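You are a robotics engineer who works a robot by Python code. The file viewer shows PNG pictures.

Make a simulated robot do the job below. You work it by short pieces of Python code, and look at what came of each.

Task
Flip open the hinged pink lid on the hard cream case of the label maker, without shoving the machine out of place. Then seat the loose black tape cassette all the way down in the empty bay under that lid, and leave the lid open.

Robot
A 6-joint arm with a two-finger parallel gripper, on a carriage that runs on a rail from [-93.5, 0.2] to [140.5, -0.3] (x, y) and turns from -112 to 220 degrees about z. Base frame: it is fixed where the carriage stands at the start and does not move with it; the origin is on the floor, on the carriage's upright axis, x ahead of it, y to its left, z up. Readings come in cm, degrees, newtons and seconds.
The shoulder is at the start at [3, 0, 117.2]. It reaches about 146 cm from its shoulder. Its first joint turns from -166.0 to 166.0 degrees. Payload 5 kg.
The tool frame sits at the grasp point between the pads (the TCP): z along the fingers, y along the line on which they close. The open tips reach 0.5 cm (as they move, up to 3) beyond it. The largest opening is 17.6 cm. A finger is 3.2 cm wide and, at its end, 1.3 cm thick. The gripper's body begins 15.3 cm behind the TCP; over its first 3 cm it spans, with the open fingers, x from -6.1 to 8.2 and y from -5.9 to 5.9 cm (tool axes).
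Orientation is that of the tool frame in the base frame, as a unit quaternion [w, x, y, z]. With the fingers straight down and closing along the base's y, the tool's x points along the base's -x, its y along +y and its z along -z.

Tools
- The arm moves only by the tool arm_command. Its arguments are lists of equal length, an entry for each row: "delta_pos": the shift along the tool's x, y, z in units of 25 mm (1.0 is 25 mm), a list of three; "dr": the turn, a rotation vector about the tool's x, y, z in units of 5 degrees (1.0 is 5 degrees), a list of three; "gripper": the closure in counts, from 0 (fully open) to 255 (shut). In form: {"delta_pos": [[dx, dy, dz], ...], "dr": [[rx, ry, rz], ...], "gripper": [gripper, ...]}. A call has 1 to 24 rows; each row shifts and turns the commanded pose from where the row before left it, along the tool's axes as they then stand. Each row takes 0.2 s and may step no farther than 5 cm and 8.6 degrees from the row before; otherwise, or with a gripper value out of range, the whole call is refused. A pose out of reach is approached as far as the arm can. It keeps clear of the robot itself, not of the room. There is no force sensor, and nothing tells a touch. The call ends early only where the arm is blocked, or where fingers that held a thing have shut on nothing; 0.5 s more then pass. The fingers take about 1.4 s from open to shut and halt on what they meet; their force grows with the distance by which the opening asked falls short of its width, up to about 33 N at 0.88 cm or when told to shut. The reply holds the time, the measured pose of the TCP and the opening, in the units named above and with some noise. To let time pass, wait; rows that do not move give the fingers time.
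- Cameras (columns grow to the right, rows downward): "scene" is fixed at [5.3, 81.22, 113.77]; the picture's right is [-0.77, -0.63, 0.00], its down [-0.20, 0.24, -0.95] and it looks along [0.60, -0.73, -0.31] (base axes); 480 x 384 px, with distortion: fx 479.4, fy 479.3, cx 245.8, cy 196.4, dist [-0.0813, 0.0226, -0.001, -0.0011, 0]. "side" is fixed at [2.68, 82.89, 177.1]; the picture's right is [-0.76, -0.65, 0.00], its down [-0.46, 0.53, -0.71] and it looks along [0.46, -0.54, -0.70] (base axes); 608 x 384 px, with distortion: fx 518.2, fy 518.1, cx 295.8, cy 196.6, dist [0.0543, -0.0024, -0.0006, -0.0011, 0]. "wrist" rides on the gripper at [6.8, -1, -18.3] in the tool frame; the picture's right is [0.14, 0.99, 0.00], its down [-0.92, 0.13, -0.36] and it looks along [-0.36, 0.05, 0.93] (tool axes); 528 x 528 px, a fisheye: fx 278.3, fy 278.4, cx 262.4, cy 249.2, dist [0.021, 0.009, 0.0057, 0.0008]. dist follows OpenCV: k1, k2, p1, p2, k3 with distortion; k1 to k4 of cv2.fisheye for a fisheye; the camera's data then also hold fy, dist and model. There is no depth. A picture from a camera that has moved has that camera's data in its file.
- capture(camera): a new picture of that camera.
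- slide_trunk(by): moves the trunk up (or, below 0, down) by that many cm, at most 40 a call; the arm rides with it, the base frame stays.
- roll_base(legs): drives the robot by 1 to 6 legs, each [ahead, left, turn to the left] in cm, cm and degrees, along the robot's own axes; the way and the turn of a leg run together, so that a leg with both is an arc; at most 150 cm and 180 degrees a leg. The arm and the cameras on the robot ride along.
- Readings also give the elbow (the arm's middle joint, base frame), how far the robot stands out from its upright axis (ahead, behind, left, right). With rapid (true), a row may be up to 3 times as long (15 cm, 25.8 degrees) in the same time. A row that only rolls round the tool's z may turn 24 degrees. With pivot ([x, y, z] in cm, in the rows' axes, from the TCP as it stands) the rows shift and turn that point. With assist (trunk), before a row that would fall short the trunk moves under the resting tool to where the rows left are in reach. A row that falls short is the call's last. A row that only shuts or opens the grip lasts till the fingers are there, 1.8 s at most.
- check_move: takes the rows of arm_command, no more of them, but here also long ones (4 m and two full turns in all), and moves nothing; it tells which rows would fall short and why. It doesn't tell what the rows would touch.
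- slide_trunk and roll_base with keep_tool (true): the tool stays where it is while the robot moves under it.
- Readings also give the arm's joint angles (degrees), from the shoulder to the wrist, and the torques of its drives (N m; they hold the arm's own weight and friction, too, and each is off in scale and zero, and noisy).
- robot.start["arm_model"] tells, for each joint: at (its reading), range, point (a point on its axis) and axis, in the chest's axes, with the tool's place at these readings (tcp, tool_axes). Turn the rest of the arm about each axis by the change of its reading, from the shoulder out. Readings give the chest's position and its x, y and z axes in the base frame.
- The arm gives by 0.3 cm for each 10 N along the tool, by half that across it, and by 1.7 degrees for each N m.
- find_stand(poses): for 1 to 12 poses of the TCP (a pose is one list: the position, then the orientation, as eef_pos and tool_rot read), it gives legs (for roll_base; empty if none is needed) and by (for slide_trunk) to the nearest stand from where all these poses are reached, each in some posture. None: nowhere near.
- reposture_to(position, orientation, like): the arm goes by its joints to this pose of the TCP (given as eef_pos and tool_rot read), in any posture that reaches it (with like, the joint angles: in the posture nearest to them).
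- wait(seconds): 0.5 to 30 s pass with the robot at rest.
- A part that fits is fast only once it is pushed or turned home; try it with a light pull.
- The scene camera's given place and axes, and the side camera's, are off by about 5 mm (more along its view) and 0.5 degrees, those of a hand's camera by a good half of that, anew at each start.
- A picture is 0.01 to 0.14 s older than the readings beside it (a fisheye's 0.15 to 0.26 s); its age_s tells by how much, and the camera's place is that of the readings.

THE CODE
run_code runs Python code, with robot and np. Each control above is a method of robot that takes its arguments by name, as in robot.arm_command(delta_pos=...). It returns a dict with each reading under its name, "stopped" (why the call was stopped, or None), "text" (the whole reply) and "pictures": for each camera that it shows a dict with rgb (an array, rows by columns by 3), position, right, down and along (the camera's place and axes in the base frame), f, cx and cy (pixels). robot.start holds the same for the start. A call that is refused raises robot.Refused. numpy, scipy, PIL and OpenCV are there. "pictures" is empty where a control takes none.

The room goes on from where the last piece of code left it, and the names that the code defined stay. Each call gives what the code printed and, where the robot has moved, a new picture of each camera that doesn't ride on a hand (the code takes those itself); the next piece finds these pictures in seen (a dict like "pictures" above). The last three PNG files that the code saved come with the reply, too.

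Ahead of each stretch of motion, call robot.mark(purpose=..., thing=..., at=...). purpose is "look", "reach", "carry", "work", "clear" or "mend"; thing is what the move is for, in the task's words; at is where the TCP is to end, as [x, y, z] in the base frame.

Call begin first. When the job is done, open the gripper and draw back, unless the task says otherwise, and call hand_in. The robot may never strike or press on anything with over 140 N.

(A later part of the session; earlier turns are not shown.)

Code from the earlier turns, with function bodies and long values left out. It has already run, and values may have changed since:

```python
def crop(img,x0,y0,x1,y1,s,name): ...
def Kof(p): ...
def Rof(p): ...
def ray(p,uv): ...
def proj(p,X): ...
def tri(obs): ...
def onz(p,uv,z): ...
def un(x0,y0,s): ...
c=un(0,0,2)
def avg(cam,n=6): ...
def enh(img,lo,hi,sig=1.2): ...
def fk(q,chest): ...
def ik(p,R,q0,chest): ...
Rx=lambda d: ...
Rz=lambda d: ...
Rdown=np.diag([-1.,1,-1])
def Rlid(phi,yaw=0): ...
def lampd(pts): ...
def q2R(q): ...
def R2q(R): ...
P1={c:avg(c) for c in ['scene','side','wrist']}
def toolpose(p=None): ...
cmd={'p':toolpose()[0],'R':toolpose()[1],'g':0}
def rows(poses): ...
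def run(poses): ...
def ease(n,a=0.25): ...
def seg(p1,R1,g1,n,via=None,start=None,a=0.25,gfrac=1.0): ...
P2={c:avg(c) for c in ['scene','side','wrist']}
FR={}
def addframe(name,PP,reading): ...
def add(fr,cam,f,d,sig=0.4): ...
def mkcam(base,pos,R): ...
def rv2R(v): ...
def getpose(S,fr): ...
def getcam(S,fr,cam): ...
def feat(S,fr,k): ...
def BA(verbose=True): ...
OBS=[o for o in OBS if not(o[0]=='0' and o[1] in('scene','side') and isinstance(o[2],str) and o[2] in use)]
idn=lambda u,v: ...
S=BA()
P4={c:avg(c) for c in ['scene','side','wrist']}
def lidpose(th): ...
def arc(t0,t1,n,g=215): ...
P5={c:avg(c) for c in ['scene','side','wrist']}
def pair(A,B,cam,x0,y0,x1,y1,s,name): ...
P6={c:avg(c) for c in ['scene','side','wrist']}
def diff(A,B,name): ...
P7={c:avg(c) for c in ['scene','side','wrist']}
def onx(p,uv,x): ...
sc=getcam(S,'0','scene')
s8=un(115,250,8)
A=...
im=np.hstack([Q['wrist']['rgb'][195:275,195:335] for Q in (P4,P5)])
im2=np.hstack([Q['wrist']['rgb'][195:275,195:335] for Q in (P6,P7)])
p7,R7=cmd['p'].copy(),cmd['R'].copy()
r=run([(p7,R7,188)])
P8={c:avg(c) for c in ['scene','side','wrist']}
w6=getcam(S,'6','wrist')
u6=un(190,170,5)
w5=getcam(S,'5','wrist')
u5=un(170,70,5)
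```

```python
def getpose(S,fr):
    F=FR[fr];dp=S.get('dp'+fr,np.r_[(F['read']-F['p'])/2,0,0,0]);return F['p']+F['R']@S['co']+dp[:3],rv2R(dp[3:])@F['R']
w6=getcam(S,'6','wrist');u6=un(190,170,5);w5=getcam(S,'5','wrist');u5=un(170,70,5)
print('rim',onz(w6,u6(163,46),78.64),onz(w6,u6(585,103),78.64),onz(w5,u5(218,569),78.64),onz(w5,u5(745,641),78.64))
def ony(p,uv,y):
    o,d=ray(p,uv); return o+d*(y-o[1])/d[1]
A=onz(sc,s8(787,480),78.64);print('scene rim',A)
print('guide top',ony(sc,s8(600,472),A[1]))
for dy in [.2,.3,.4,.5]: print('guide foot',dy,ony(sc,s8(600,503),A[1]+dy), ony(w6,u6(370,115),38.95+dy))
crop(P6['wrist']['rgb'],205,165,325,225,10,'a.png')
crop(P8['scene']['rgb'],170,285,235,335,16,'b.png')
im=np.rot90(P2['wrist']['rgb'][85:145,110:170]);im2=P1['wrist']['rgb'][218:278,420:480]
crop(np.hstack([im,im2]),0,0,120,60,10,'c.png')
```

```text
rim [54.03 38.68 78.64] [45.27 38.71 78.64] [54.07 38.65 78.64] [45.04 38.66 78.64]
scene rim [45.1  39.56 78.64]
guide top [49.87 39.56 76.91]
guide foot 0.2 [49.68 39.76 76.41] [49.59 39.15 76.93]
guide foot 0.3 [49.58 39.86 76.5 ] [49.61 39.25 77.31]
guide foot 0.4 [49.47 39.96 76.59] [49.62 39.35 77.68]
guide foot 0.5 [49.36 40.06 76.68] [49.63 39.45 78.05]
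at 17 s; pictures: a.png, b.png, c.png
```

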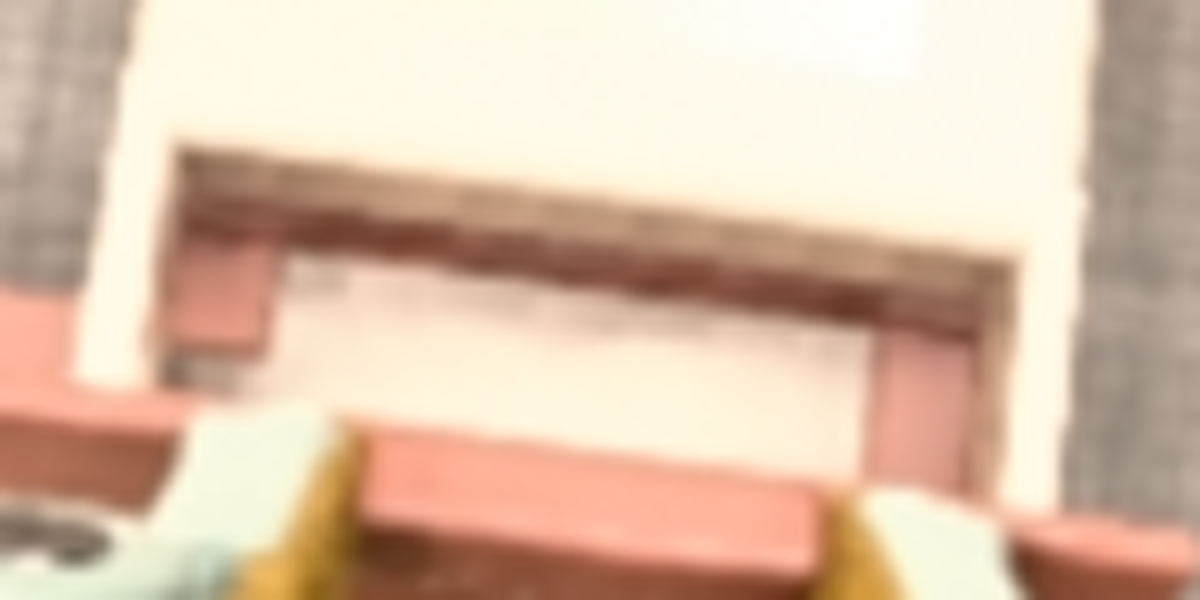

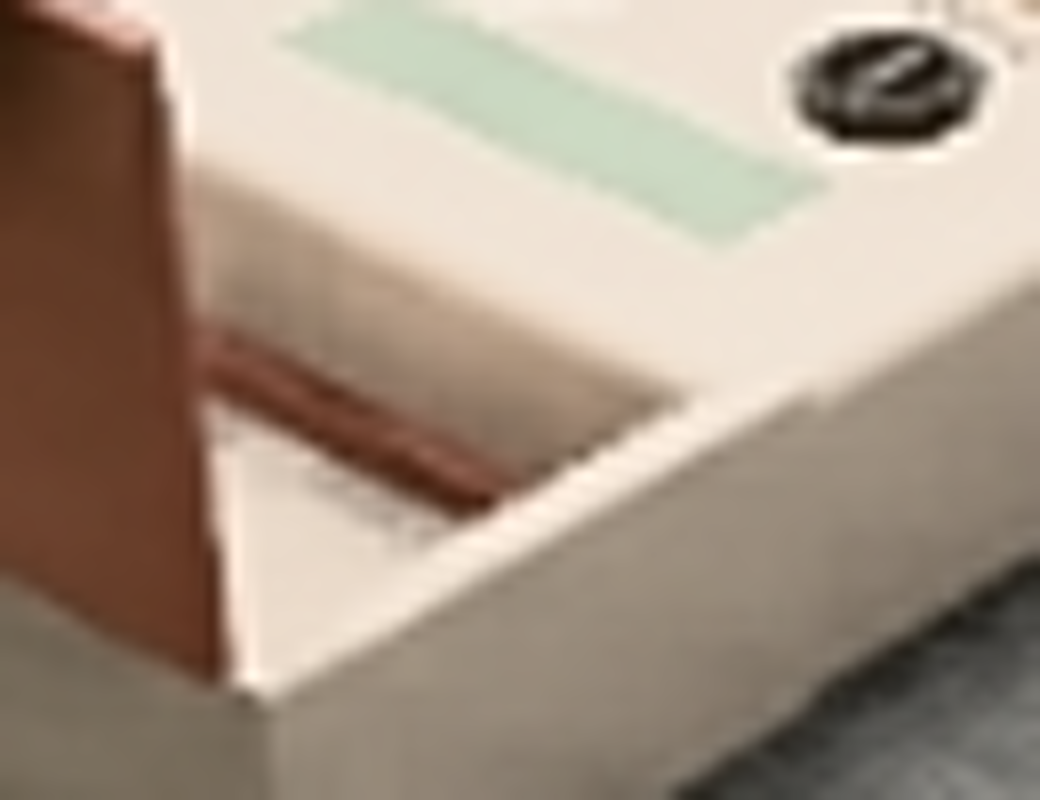

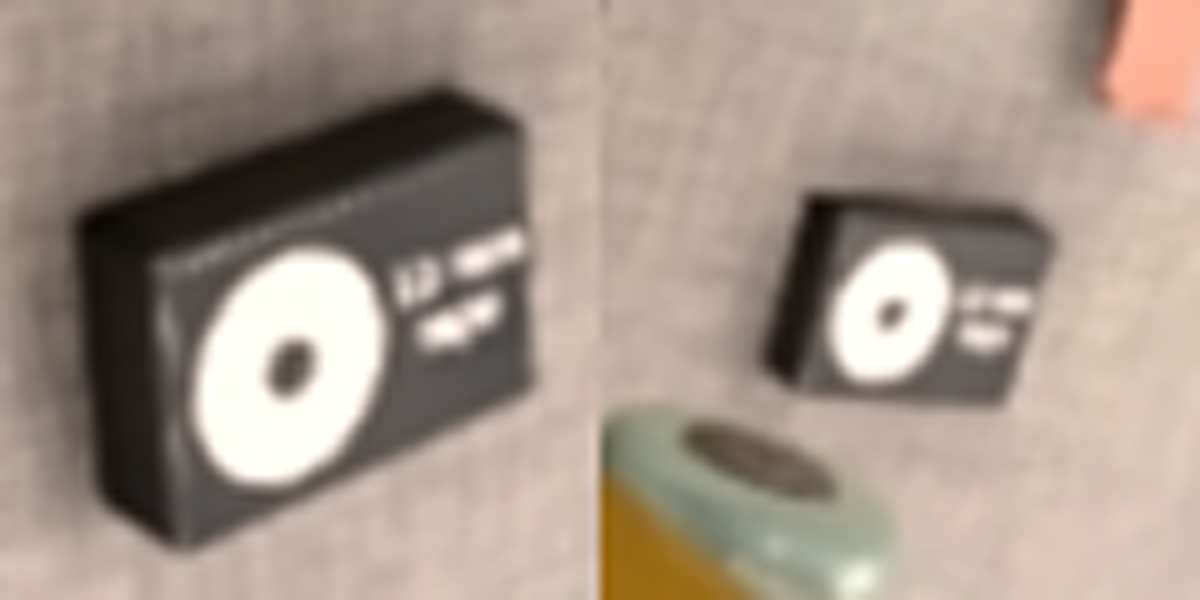

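```python
def Rv(psi): return Rz(psi+180)@Rdown   # tool x points along azimuth psi
def wid(g): return np.interp(g,[0,175,186,255],[17.62,5.65,4.9,0])
def fingerpts(p,R,w):
    L=[]
    for sy in(-1,1):
        for z,t in [(3,1.35),(2,1.35),(1,1.9),(0,2.4),(-1.5,3.1),(-4,2.6),(-6.5,3.2),(-10,3)]:
            for x in np.linspace(-1.7,1.7,5):
                for y in (0,t/2,t): L.append([x,sy*(w/2+y),z])
    return p+np.array(L)@R.T
def boxd(Q,lo,hi): return np.linalg.norm(np.maximum(0,np.maximum(np.array(lo)-Q,Q-np.array(hi))),axis=1).min()
chest=np.array([-25.04,0,117.25])
def checkpath(path,q):
    for p,R,g in path:
        q,c_=ik(p,R,q,chest);_,_,pp=fk(q,chest);Q=fingerpts(p,R,wid(g))
        print(p,q.round(0),'lamp %.1f lid %.1f bar %.1f case %.1f'%(lampd(pp),boxd(Q,[44.7,45.2,78.6],[54.5,46.15,84.9]),boxd(Q,[47.8,46,84.4],[51.4,46.9,85.3]),boxd(Q,[44.5,31.8,75],[54.7,45.5,78.7])))
path=seg([66.05,37.35,84.5],Rv(1.5),138,20,via=[[49.6,51.5,93],[63,45,90]])
checkpath(path,np.array(r['joint angles']))
print(robot.check_move(**rows(path))['text'])
sd=getcam(S,'0','side');print(onz(sd,(87,318),75),onz(sd,(48,302),75))
```

```text
[49.55 49.46 85.82] [-47.  76.   0.  50. -34.  98. -34.] lamp 27.7 lid 0.4 bar 0.5 case 4.7
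[49.58 49.57 86.24] [-47.  75.   0.  52. -34.  97. -36.] lamp 27.2 lid 0.5 bar 0.6 case 5.1
[49.7  49.71 86.88] [-47.  73.  -0.  54. -35.  94. -38.] lamp 26.1 lid 0.9 bar 0.5 case 5.8
[49.99 49.8  87.67] [-47.  71.  -0.  57. -35.  91. -41.] lamp 24.6 lid 1.4 bar 0.7 case 6.5
[50.58 49.78 88.51] [-47.  68.   0.  61. -35.  86. -46.] lamp 22.8 lid 1.7 bar 1.0 case 7.3
[51.46 49.57 89.21] [-46.  66.  -0.  65. -35.  81. -51.] lamp 21.1 lid 1.9 bar 1.2 case 7.9
[52.56 49.18 89.69] [-45.  63.   0.  68. -35.  76. -57.] lamp 19.5 lid 2.2 bar 1.6 case 8.3
[53.82 48.61 89.95] [-44.  61.  -0.  71. -35.  71. -63.] lamp 18.1 lid 2.3 bar 1.9 case 8.5
[55.21 47.9  90.02] [-43.  60.  -0.  73. -34.  66. -70.] lamp 16.7 lid 2.4 bar 2.3 case 8.6
[56.67 47.03 89.9 ] [-41.  58.   0.  75. -33.  61. -78.] lamp 15.5 lid 2.4 bar 3.5 case 8.5
[58.18 46.04 89.6 ] [-39.  57.   0.  76. -31.  56. -86.] lamp 14.3 lid 3.0 bar 5.2 case 8.3
[59.69 44.94 89.16] [-36.  57.   0.  77. -28.  52. -95.] lamp 13.2 lid 4.5 bar 7.0 case 8.1
[61.15 43.72 88.56] [ -34.   56.   -0.   77.  -24.   49. -106.] lamp 12.3 lid 6.3 bar 8.9 case 8.1
[62.53 42.42 87.84] [ -32.   56.   -0.   77.  -20.   47. -117.] lamp 11.4 lid 7.8 bar 10.9 case 8.3
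[63.77 41.04 87.01] [ -29.   57.   -0.   77.  -14.   46. -129.] lamp 10.7 lid 8.6 bar 11.7 case 8.7
[64.75 39.75 86.17] [ -27.   58.   -0.   76.   -9.   45. -140.] lamp 10.2 lid 9.2 bar 12.4 case 9.2
[65.39 38.71 85.46] [ -25.   58.   -0.   75.   -5.   46. -148.] lamp 9.9 lid 9.6 bar 12.7 case 9.6
[65.78 37.96 84.93] [ -24.   59.   -0.   74.   -2.   46. -154.] lamp 9.7 lid 9.7 bar 12.8 case 9.9
[65.99 37.5  84.61] [ -23.   59.   -0.   74.   -1.   47. -157.] lamp 9.7 lid 9.7 bar 12.9 case 9.9
[66.05 37.35 84.5 ] [ -23.   59.    0.   74.    0.   47. -159.] lamp 9.6 lid 9.8 bar 12.9 case 9.9
every row is in reach
[79.96 64.33 75.  ] [90.38 67.58 75.  ]
at 17 s; pictures: scene, side
```

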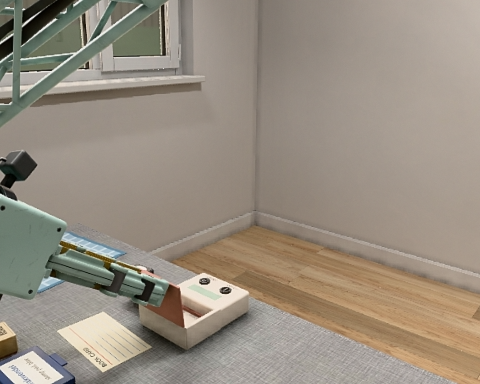

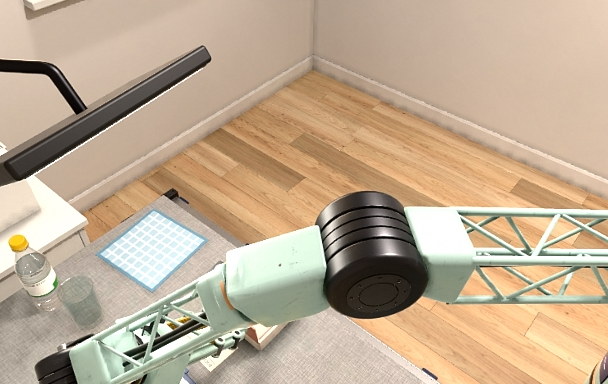

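```python
path=seg([66.1,37.35,82.5],Rv(1.5),138,20,via=[[49.4,52,93.5],[63,44,90]])
robot.mark(purpose='reach',thing='black tape cassette',at=[66.1,37.35,79])
r=run(path)
P9={c:avg(c,10) for c in ['scene','side','wrist']};addframe('9',P9,r)
crop(P9['wrist']['rgb'],0,0,528,528,2,'a.png')
crop(P9['side']['rgb'],190,250,320,360,8,'b.png')
crop(P9['scene']['rgb'],90,200,260,355,6,'c.png')
```

```text
stopped None | t 21.4 | cmd [66.1  37.35 82.5 ] cam [66.35 37.19 82.35] read [66.13, 37.34, 82.52] | rot err [-0.18  0.08 -0.19] | w 8.04
  q [-22.8, 60.8, 0.0, 72.9, -0.1, 46.4, -158.2] tau [7.23, -83.21, -3.05, -20.46, -0.05, -0.04, -0.38]
at 21 s; pictures: scene, side, a.png, b.png, c.png
```

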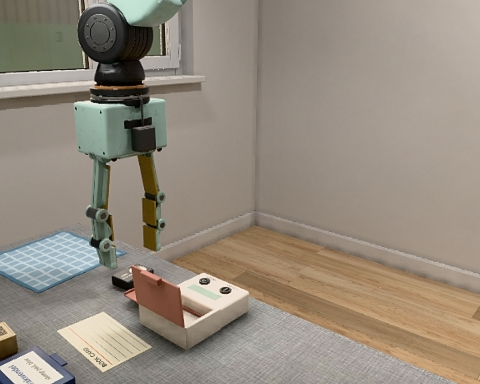

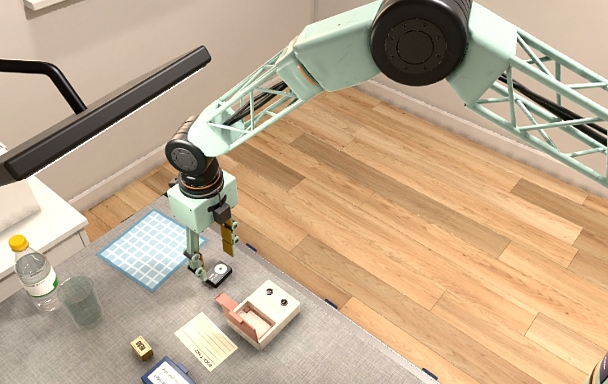

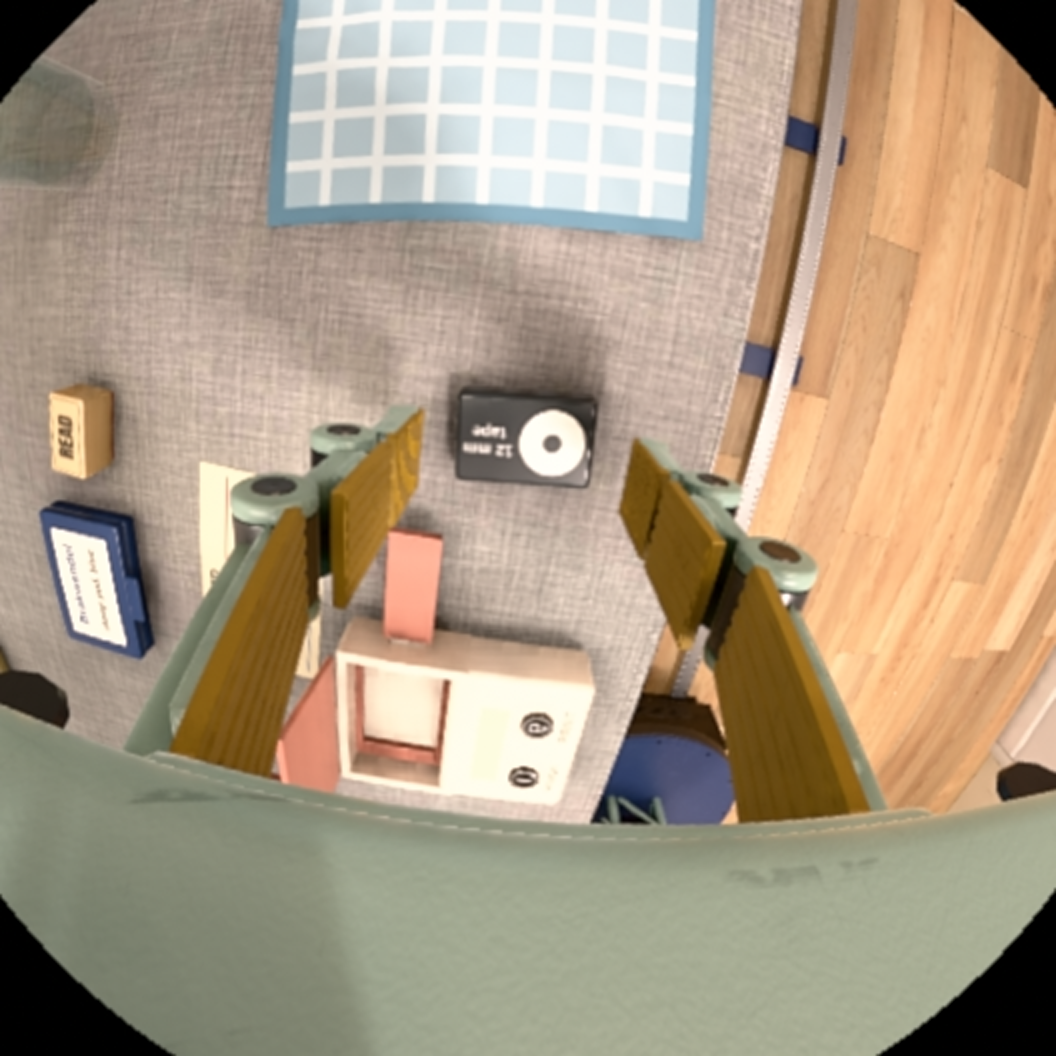

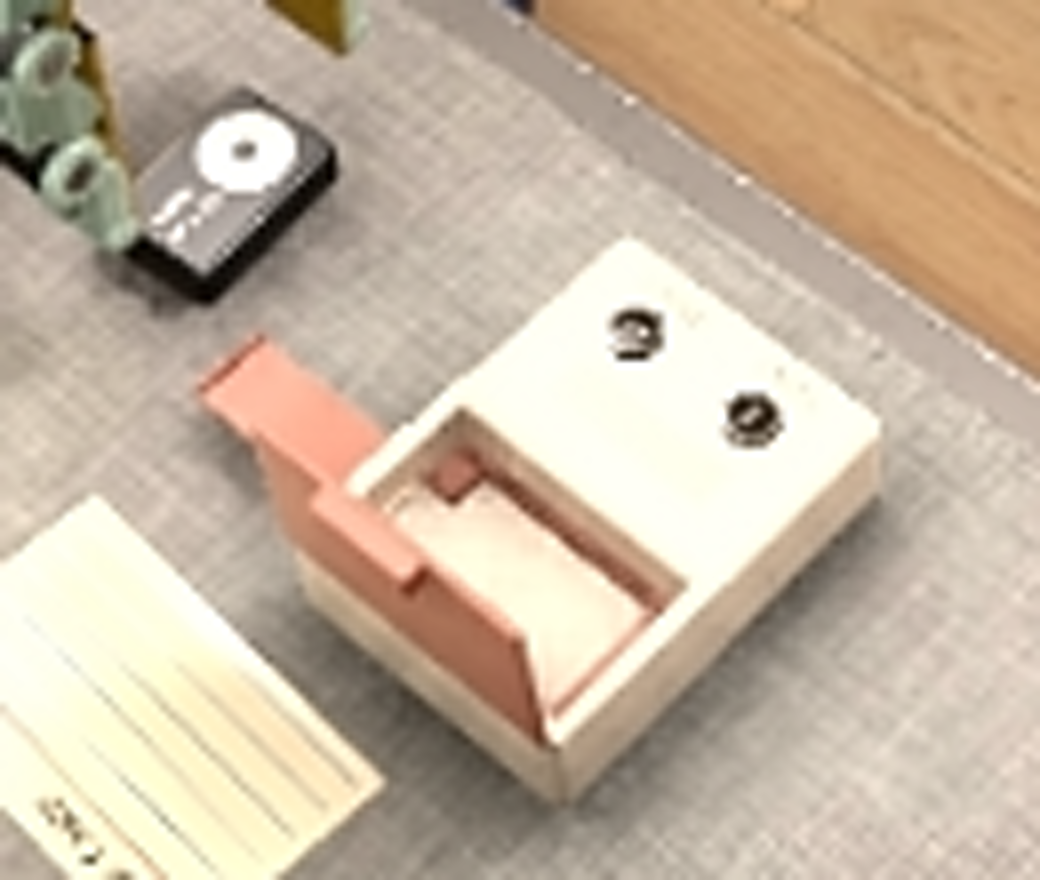

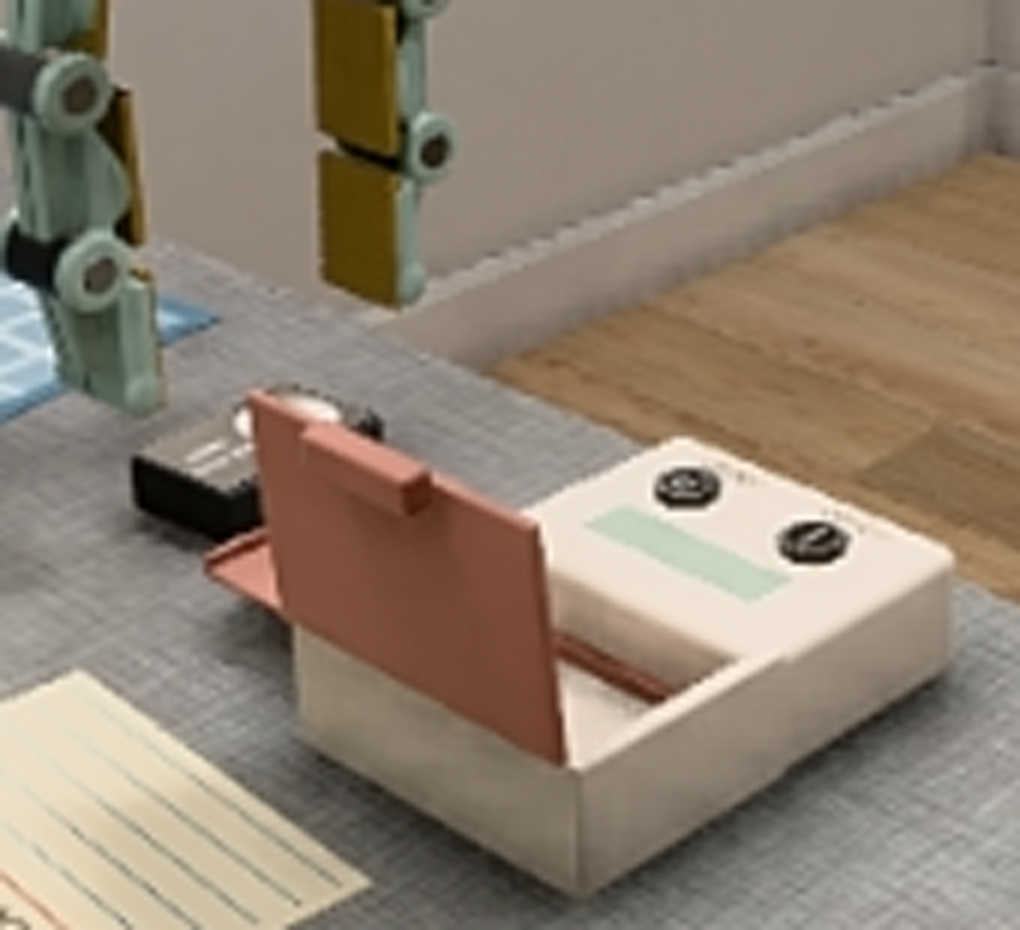

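```python
crop(P9['wrist']['rgb'],190,180,330,270,9,'a.png')
crop(P9['wrist']['rgb'],155,305,305,410,9,'b.png')
crop(P9['side']['rgb'],225,280,305,352,14,'c.png')
```

```text
at 21 s; pictures: a.png, b.png, c.png
```

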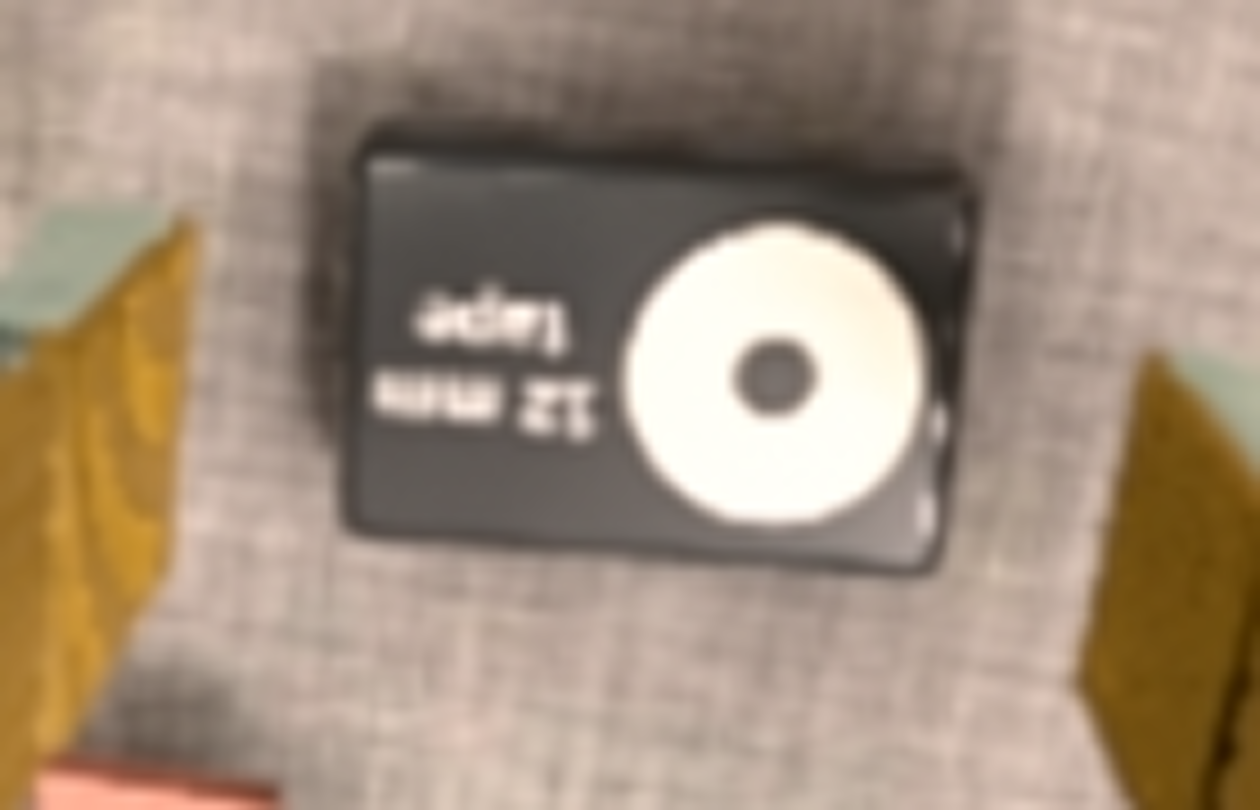

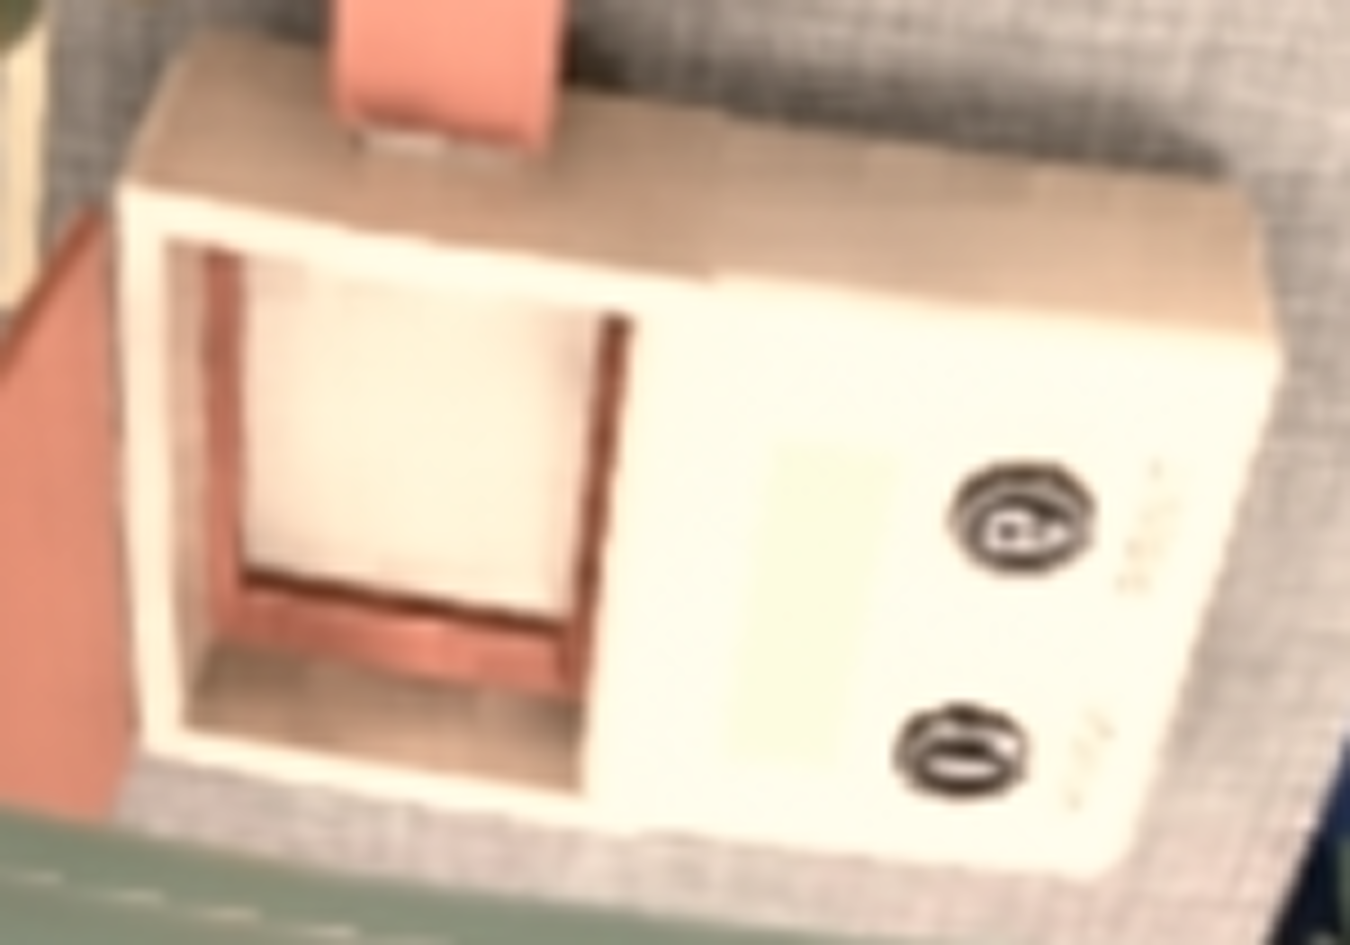

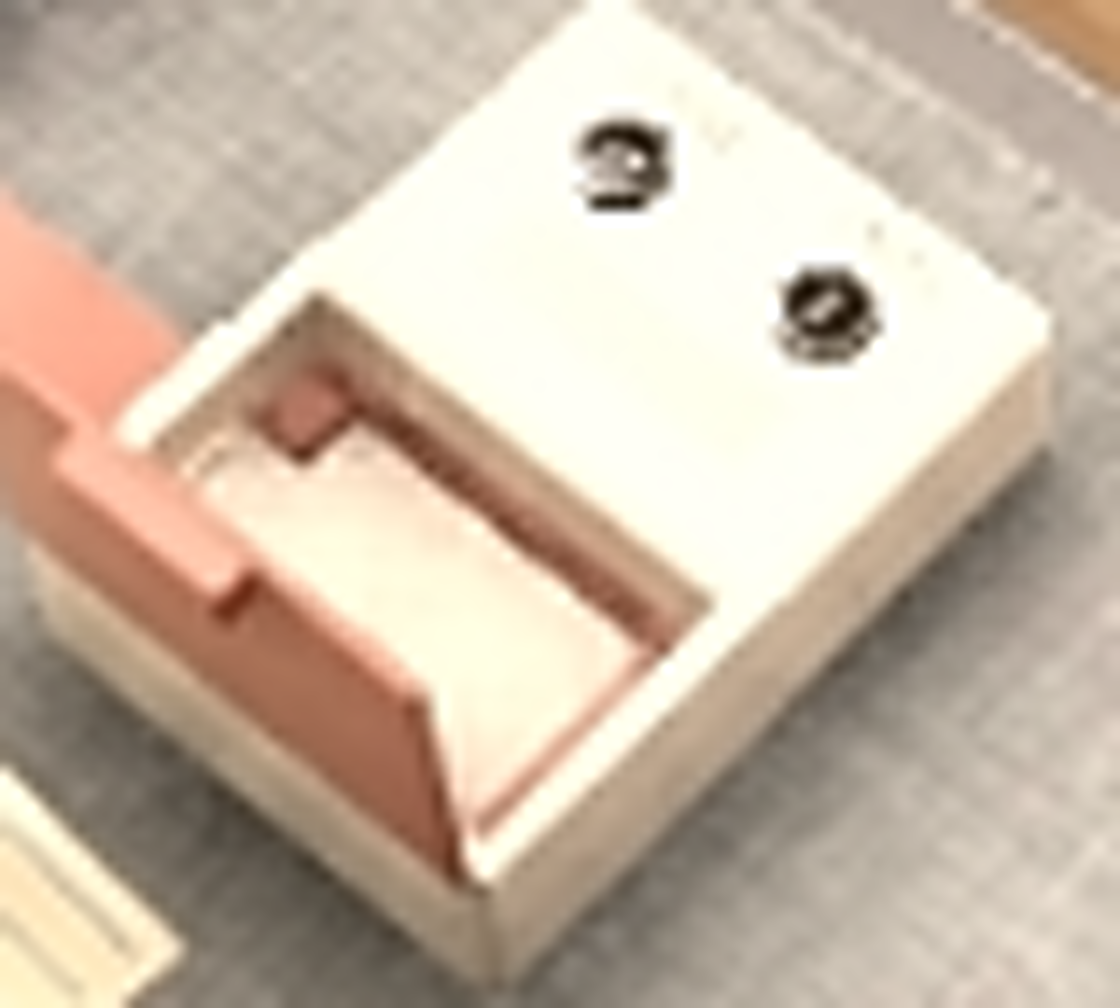

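```python
ua=un(190,180,9);ub=un(155,305,9);uc=un(225,280,14);ud=un(90,200,6)
add('9','wrist',ua,{('tip',1,-1):(198,213),('tip',-1,-1):(170,572),('tip',1,1):(1145,347),('tip',-1,1):(1077,680),'cass hub':(776,377)},.5)
add('9','wrist',ub,{'RFp':(638,315),'RFm':(583,797),'nb1':(1020,527),'nb2':(960,760)},.5)
add('9','wrist',c,{'paper3':(200,461)},.8)
add('9','side',uc,{'RFp':(317,287),'RFm':(718,603),'nb1':(622,163),'nb2':(827,310)})
add('9','scene',ud,{('k2',-1,-1):(79,94),('k1',-1,-1):(99,275),('k1',-1,1):(434,150),('tip',1,1):(325,283),('tip',-1,1):(396,309),'nb1':(686,483),'nb2':(812,538),'RFm':(741,659)})
OBS=[o for o in OBS if o[2]!='paper3']
FRx={k:FR.pop(k) for k in ['5','6','7','8']}
S=BA();FR.update(FRx)
w9=getcam(S,'9','wrist');sd=getcam(S,'9','side');sc=getcam(S,'9','scene')
zt=S['Xcass hub'][2]
C=np.array([onz(w9,ua(*u),zt-.08) for u in [(358,148),(980,185),(940,580),(340,533)]]);print('cass',C,C.mean(0))
for i in range(4):
    d=C[(i+1)%4]-C[i];print(np.linalg.norm(d).round(2),np.degrees(np.arctan2(d[1],d[0])).round(1))
print('rim',np.array([onz(w9,ub(*u),78.64) for u in [(163,236),(638,315),(583,797),(181,727)]]))
xm=onz(w9,ub(380,763),78.64)[0]
A=onx(w9,ub(390,668),xm);print('guide top at wall',A)
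B=onz(w9,ub(400,608),A[2]);print('guide inner edge',B,'floor',onx(w9,ub(402,588),B[0]))
print('pocket corners',onz(w9,ub(240,586),A[2]),onz(w9,ub(565,634),A[2]))
print('pose',getpose(S,'9')[0],cmd['p'])
```

```text
rms 0.5695132598563587
XRFm [45.3  39.19 78.58] +- [0.08 0.08 0.11]
XRFp [54.07 39.12 78.63] +- [0.08 0.07 0.13]
Xbar a [47.89 38.85 79.81] +- [0.06 0.07 0.09]
Xbar b [51.33 38.86 79.76] +- [0.05 0.07 0.09]
Xbar c [47.92 38.02 79.79] +- [0.05 0.07 0.09]
Xbar d [51.38 38.05 79.78] +- [0.05 0.07 0.09]
Xbtn1 [51.82 33.88 78.96] +- [0.05 0.07 0.1 ]
Xbtn2 [47.42 33.9  78.94] +- [0.05 0.07 0.1 ]
Xcase bottom [44.72 44.64 75.28] +- [0.17 0.16 0.22]
Xcass bot [64.08 40.22 75.2 ] +- [0.24 0.18 0.23]
Xcass c1 [67.9  40.4  76.61] +- [0.24 0.17 0.22]
Xcass c2 [64.27 40.04 76.55] +- [0.23 0.17 0.22]
Xcass c3 [64.42 34.16 76.8 ] +- [0.23 0.19 0.22]
Xcass c4 [68.07 34.43 76.72] +- [0.24 0.19 0.22]
Xcass hub [66.34 36.11 76.7 ] +- [0.06 0.06 0.11]
Xd1 [52.62 35.44 78.71] +- [0.05 0.08 0.1 ]
Xd2 [46.7  35.38 78.73] +- [0.06 0.07 0.09]
Xd3 [46.65 36.93 78.69] +- [0.06 0.07 0.09]
Xlid back far [54.5  44.62 79.01] +- [0.07 0.08 0.1 ]
Xlid back near [44.76 44.77 79.09] +- [0.07 0.08 0.1 ]
Xlid front far [54.49 38.46 79.08] +- [0.05 0.07 0.09]
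Xlid front near [44.8  38.52 79.02] +- [0.06 0.07 0.09]
Xnb1 [51.84 34.39 78.99] +- [0.07 0.07 0.11]
Xnb2 [47.43 34.38 78.97] +- [0.07 0.07 0.11]
Xpaper [49.02 47.52 74.98] +- [0.18 0.16 0.22]
Xpaper2 [61.8  46.57 74.94] +- [0.09 0.09 0.12]
co [ 0.03 -0.04 -0.01] +- [0.04 0.04 0.05]
dp0 [ 0.11 -0.03  0.08 -0.02  0.   -0.02] +- [0.05 0.05 0.05 0.07 0.07 0.07]
dp1 [ 0.06  0.08 -0.02 -0.05  0.01  0.02] +- [0.05 0.05 0.04 0.07 0.07 0.07]
dp2 [0.09 0.03 0.03 0.   0.   0.01] +- [0.04 0.05 0.04 0.07 0.07 0.07]
dp3 [ 0.13 -0.02  0.11  0.02 -0.02  0.02] +- [0.04 0.05 0.05 0.08 0.08 0.08]
dp9 [-0.1   0.13  0.09  0.   -0.01 -0.07] +- [0.05 0.06 0.05 0.08 0.08 0.08]
fin [1.58 1.7  1.84 1.93 4.48 9.51 0.08] +- [0.01 0.02 0.02 0.02 0.03 0.03 0.01]
scene [ 0.12 -0.28 -1.54 -0.1  -0.03  0.75] +- [0.13 0.14 0.17 0.08 0.09 0.08]
side [ 0.12 -0.03 -0.09 -0.02 -0.    0.15] +- [0.24 0.25 0.2  0.12 0.11 0.07]
tz17.6 [0.44] +- [0.07]
tz4.9 [2.9] +- [0.08]
tz5.7 [2.93] +- [0.08]
tz8.0 [2.81] +- [0.09]
wrist [-0.24  0.23  0.46  0.4   0.19  0.13] +- [0.04 0.04 0.08 0.11 0.1  0.06]
cass [[67.95 40.47 76.62]
 [68.55 34.5  76.62]
 [64.49 34.1  76.62]
 [64.02 40.16 76.62]] [66.25 37.31 76.62]
5.99 -84.3
4.08 -174.2
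6.08 94.4
3.94 4.4
rim [[54.05 44.57 78.64]
 [54.07 39.09 78.64]
 [45.28 39.11 78.64]
 [45.31 44.56 78.64]]
guide top at wall [45.32 42.01 76.93]
guide inner edge [46.62 41.9  76.93] floor [46.62 41.94 76.55]
pocket corners [46.48 44.12 76.93] [46.63 39.64 76.93]
pose [66.27 37.36 82.45] [66.1  37.35 82.5 ]
at 21 s; pictures: none, as the robot has not moved
```

```python
pc=np.array([66.08,37.30,79.18]);Rcs=Rv(5.3)
robot.mark(purpose='reach',thing='black tape cassette',at=pc.tolist())
r=run(seg(pc,Rcs,154,5)+[(pc,Rcs,165),(pc,Rcs,178)])
P10={c:avg(c,10) for c in ['scene','side','wrist']};addframe('10',P10,r)
crop(P10['wrist']['rgb'],190,180,330,280,9,'a.png')
crop(P10['side']['rgb'],180,240,260,310,14,'b.png')
crop(P10['scene']['rgb'],90,230,180,305,13,'c.png')
```

```text
stopped None | t 23.7 | cmd [66.08 37.3  79.18] cam [66.08 37.25 79.12] read [66.18, 37.37, 79.16] | rot err [-0.02 -0.05  0.13] | w 6.17
  q [-22.8, 62.6, 0.0, 73.2, 0.0, 44.2, -162.4] tau [8.25, -83.8, -3.21, -19.97, 0.06, 0.05, -0.39]
at 24 s; pictures: scene, side, a.png, b.png, c.png
```

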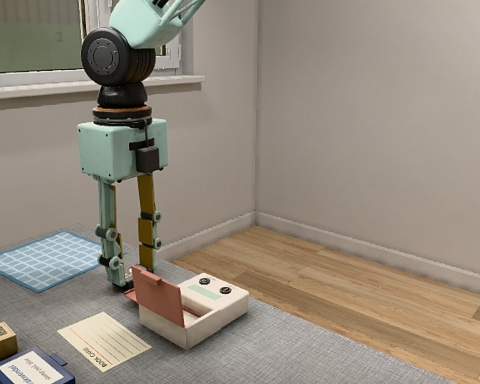

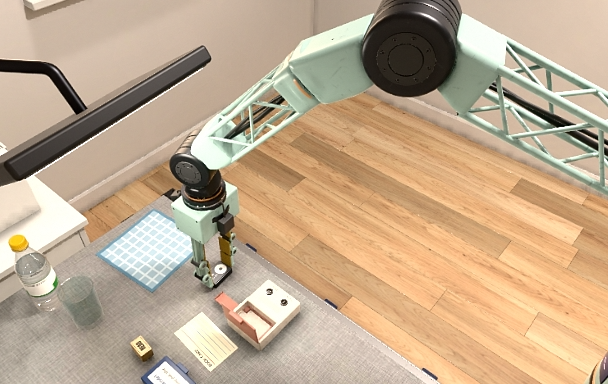

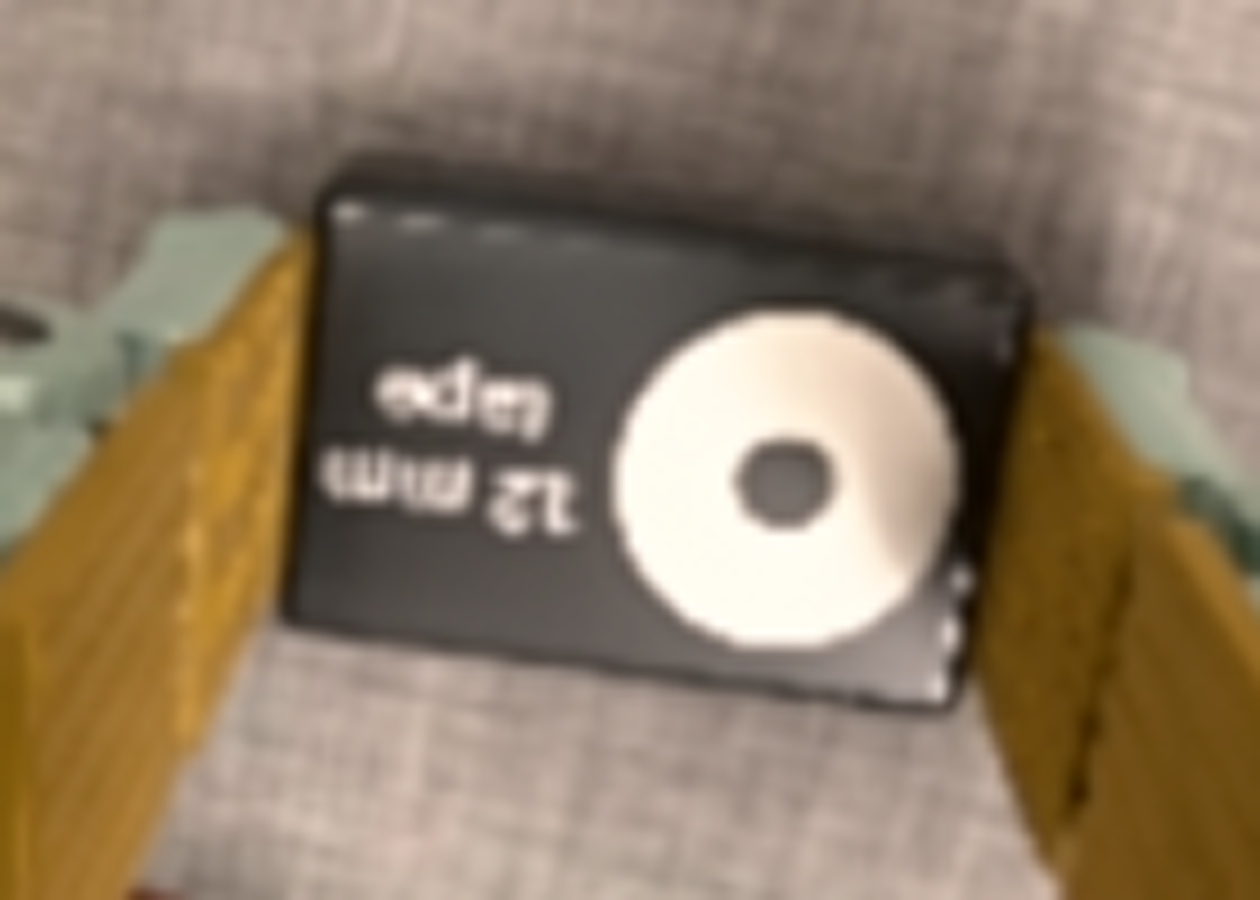

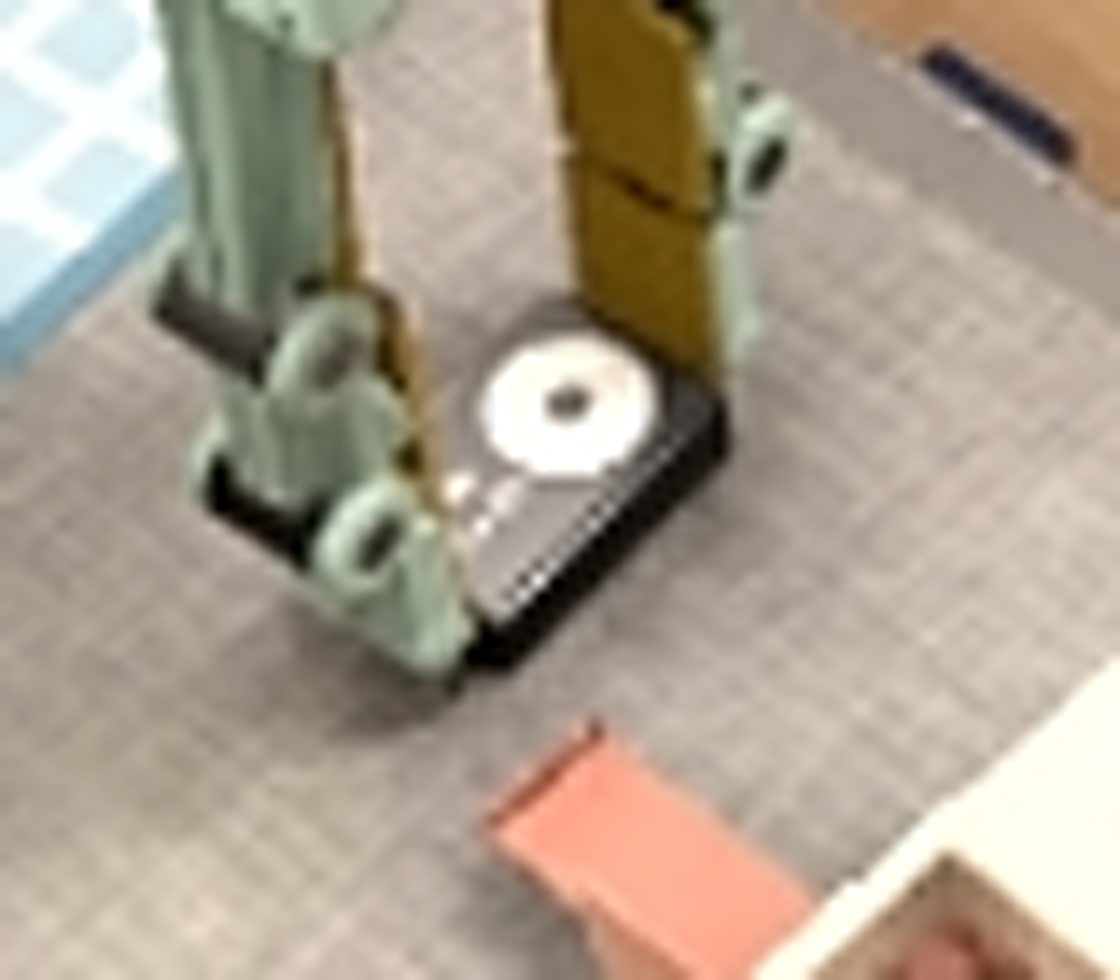

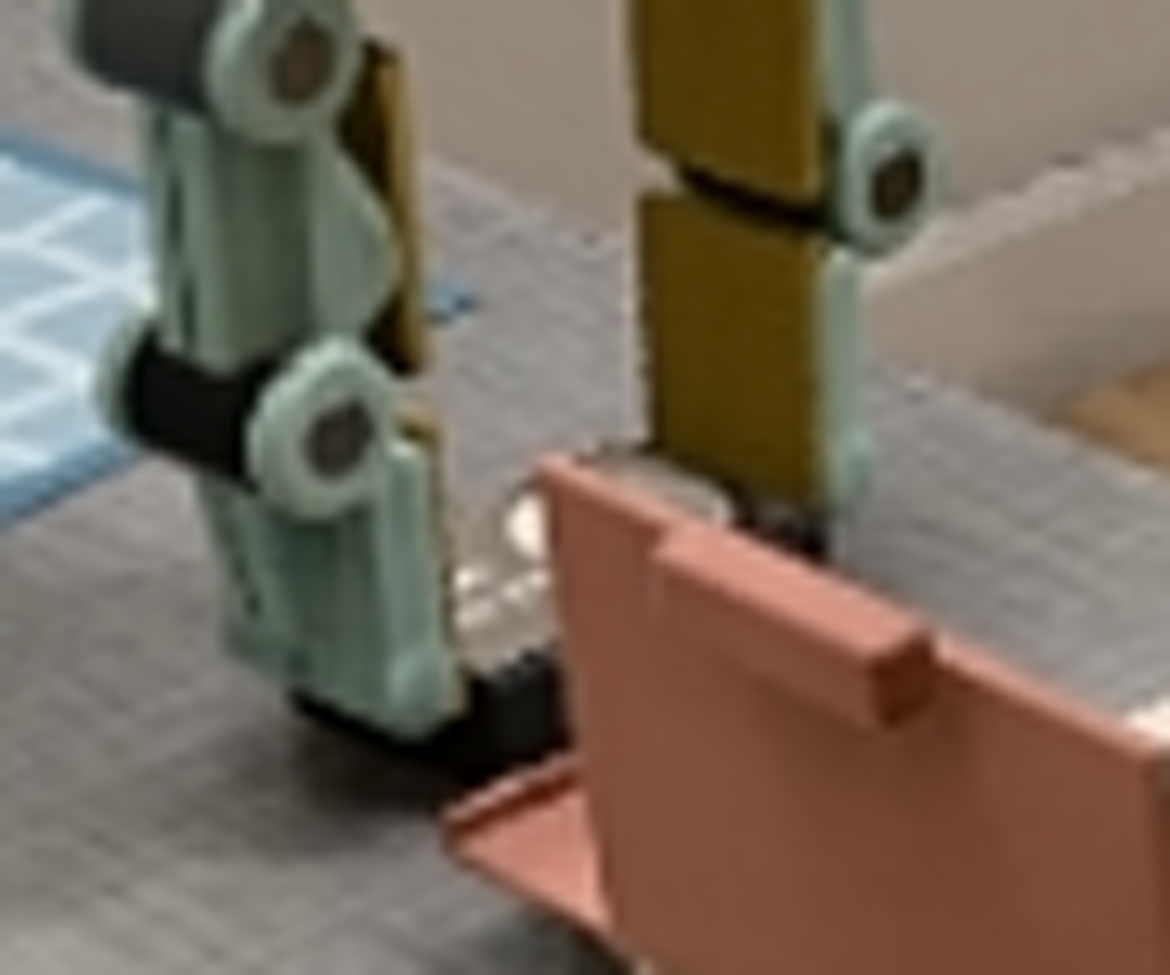

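```python
Rb=Rv(-90.3);pb=np.array([49.54,41.83,85.6])
n=16;base=seg(pb,Rb,178,n,via=[[66.6,37.2,88],[50,35.5,86]])
ss=ease(n);sm=lambda t:t*t*(3-2*t)
fr_=np.clip((ss-0.04)/0.9,0,1);fr_=0.75*fr_+0.25*sm(fr_)
path=[(p,Rv(5.3-95.6*f),178) for (p,_,_),f in zip(base,fr_)]
checkpath(path,np.array(r['joint angles']))
cas=np.array([[x,y,4.25] for x in np.linspace(-2,2,5) for y in np.linspace(-3,3,7)])
cl=[(boxd(p+cas@R.T,[44.5,31.8,75],[54.7,45.5,79.0]).round(1),boxd(p+cas@R.T,[54,40.5,75],[61.2,43.4,77.3]).round(1),boxd(fingerpts(p,R,6.1),[44.7,45.1,78.6],[54.5,46.15,84.9]).round(1)) for p,R,g in path]
print(np.array(cl).T)
chk=robot.check_move(**rows(path))['text'];print(chk)
if np.min(cl)>1.2 and 'every row' in chk:
    robot.mark(purpose='carry',thing='black tape cassette',at=[49.6,41.85,81.3])
    r=run(path)
    P11={c:avg(c,10) for c in ['scene','side','wrist']};addframe('11',P11,r)
    crop(P11['wrist']['rgb'],190,150,330,280,9,'a.png')
    crop(P11['side']['rgb'],220,265,310,355,12,'b.png')
    crop(P11['scene']['rgb'],125,230,255,355,8,'c.png')
```

```text
[66.09 37.3  79.45] [ -23.   62.    0.   73.    0.   44. -162.] lamp 12.7 lid 9.6 bar 12.8 case 9.3
[66.06 37.28 80.23] [ -23.   62.   -0.   73.    0.   45. -162.] lamp 12.3 lid 9.6 bar 12.9 case 9.3
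[65.8  37.24 81.39] [ -23.   61.    0.   74.   -0.   45. -158.] lamp 11.7 lid 9.8 bar 13.1 case 9.3
[65.07 37.16 82.75] [ -23.   60.   -0.   75.   -0.   45. -151.] lamp 11.1 lid 9.7 bar 12.9 case 8.3
[63.78 37.08 83.96] [ -23.   58.   -0.   78.   -0.   44. -142.] lamp 10.9 lid 9.3 bar 12.5 case 6.8
[62.13 37.02 84.85] [ -24.   56.   -0.   81.   -0.   43. -132.] lamp 11.0 lid 8.6 bar 11.8 case 5.3
[60.22 37.04 85.47] [ -24.   55.    0.   84.   -0.   41. -122.] lamp 11.5 lid 7.6 bar 10.6 case 4.2
[58.18 37.15 85.85] [ -25.   53.    0.   87.   -0.   40. -111.] lamp 12.3 lid 6.5 bar 9.4 case 4.1
[56.12 37.4  86.03] [ -26.   52.   -0.   90.   -0.   38. -101.] lamp 13.2 lid 5.5 bar 8.1 case 4.3
[54.15 37.82 86.07] [-26.  51.   0.  92.  -0.  37. -90.] lamp 14.1 lid 4.7 bar 7.0 case 4.4
[52.39 38.44 86.01] [-27.  50.   0.  94.   0.  35. -80.] lamp 15.0 lid 4.1 bar 6.0 case 4.3
[50.96 39.29 85.88] [-28.  50.  -0.  96.  -0.  34. -71.] lamp 15.6 lid 3.6 bar 5.0 case 4.2
[50.07 40.25 85.74] [-29.  50.  -0.  96.   0.  34. -63.] lamp 15.9 lid 3.0 bar 4.1 case 4.0
[49.68 41.08 85.66] [-30.  50.  -0.  96.  -0.  34. -60.] lamp 16.0 lid 2.4 bar 3.3 case 4.0
[49.56 41.63 85.61] [-30.  50.   0.  96.   0.  34. -60.] lamp 16.0 lid 1.8 bar 2.8 case 3.9
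[49.54 41.83 85.6 ] [-30.  50.  -0.  96.   0.  34. -59.] lamp 16.0 lid 1.6 bar 2.6 case 3.9
[[9.1 9.1 9.1 8.1 6.4 4.7 3.1 2.6 2.8 2.8 2.8 2.6 2.5 2.4 2.4 2.3]
 [2.7 2.6 2.6 2.5 2.8 3.3 3.9 4.3 4.5 4.5 4.5 4.3 4.3 4.3 4.3 4.3]
 [9.5 9.5 9.7 9.7 9.3 8.6 7.5 6.5 5.5 4.6 4.  3.5 3.  2.3 1.7 1.5]]
every row is in reach
Traceback (most recent call last):
  File "code27", line 14, in <module>
    r=run(path)
  File "code7", line 21, in run
    r=robot.arm_command(**rows(poses))
Refused: row 5 steps farther than a row can; nothing moved
at 24 s; pictures: scene, side
```

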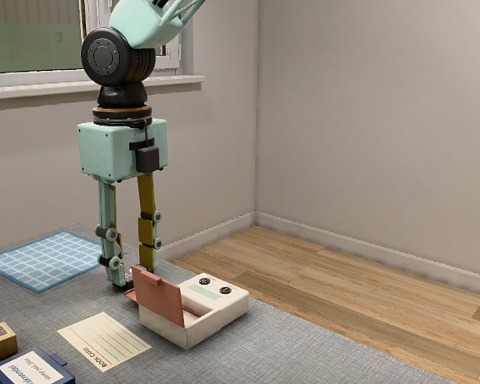

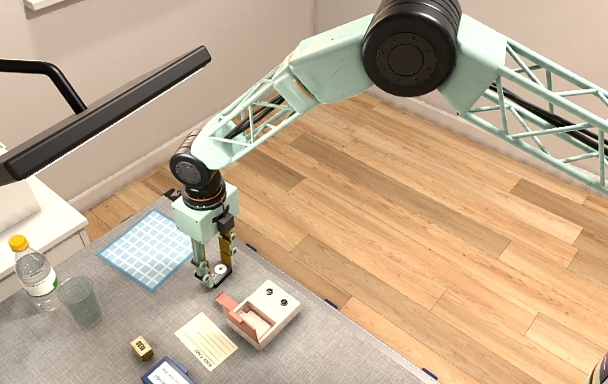

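```python
n=19;base=seg(pb,Rb,178,n,via=[[66.6,37.2,88],[50,35.5,86]])
ss=ease(n);fr_=np.clip((ss-0.03)/0.94,0,1);fr_=0.8*fr_+0.2*sm(fr_)
print(np.diff(np.r_[0,fr_]).max()*95.6)
path=[(p,Rv(5.3-95.6*f),178) for (p,_,_),f in zip(base,fr_)]
r=run(path)
P11={c:avg(c,10) for c in ['scene','side','wrist']};addframe('11',P11,r)
crop(P11['wrist']['rgb'],190,150,330,280,9,'a.png')
crop(P11['side']['rgb'],220,265,310,355,12,'b.png')
crop(P11['scene']['rgb'],125,230,255,355,8,'c.png')
```

```text
7.839481540846477
stopped None | t 27.8 | cmd [49.54 41.83 85.6 ] cam [49.68 41.86 85.63] read [49.73, 41.9, 85.39] | rot err [-0.03  0.37  0.14] | w 6.17
  q [-30.0, 50.5, 0.0, 95.0, 0.4, 34.8, -60.0] tau [8.01, -73.43, -2.78, -17.56, 0.03, 0.13, -0.34]
at 28 s; pictures: scene, side, a.png, b.png, c.png
```

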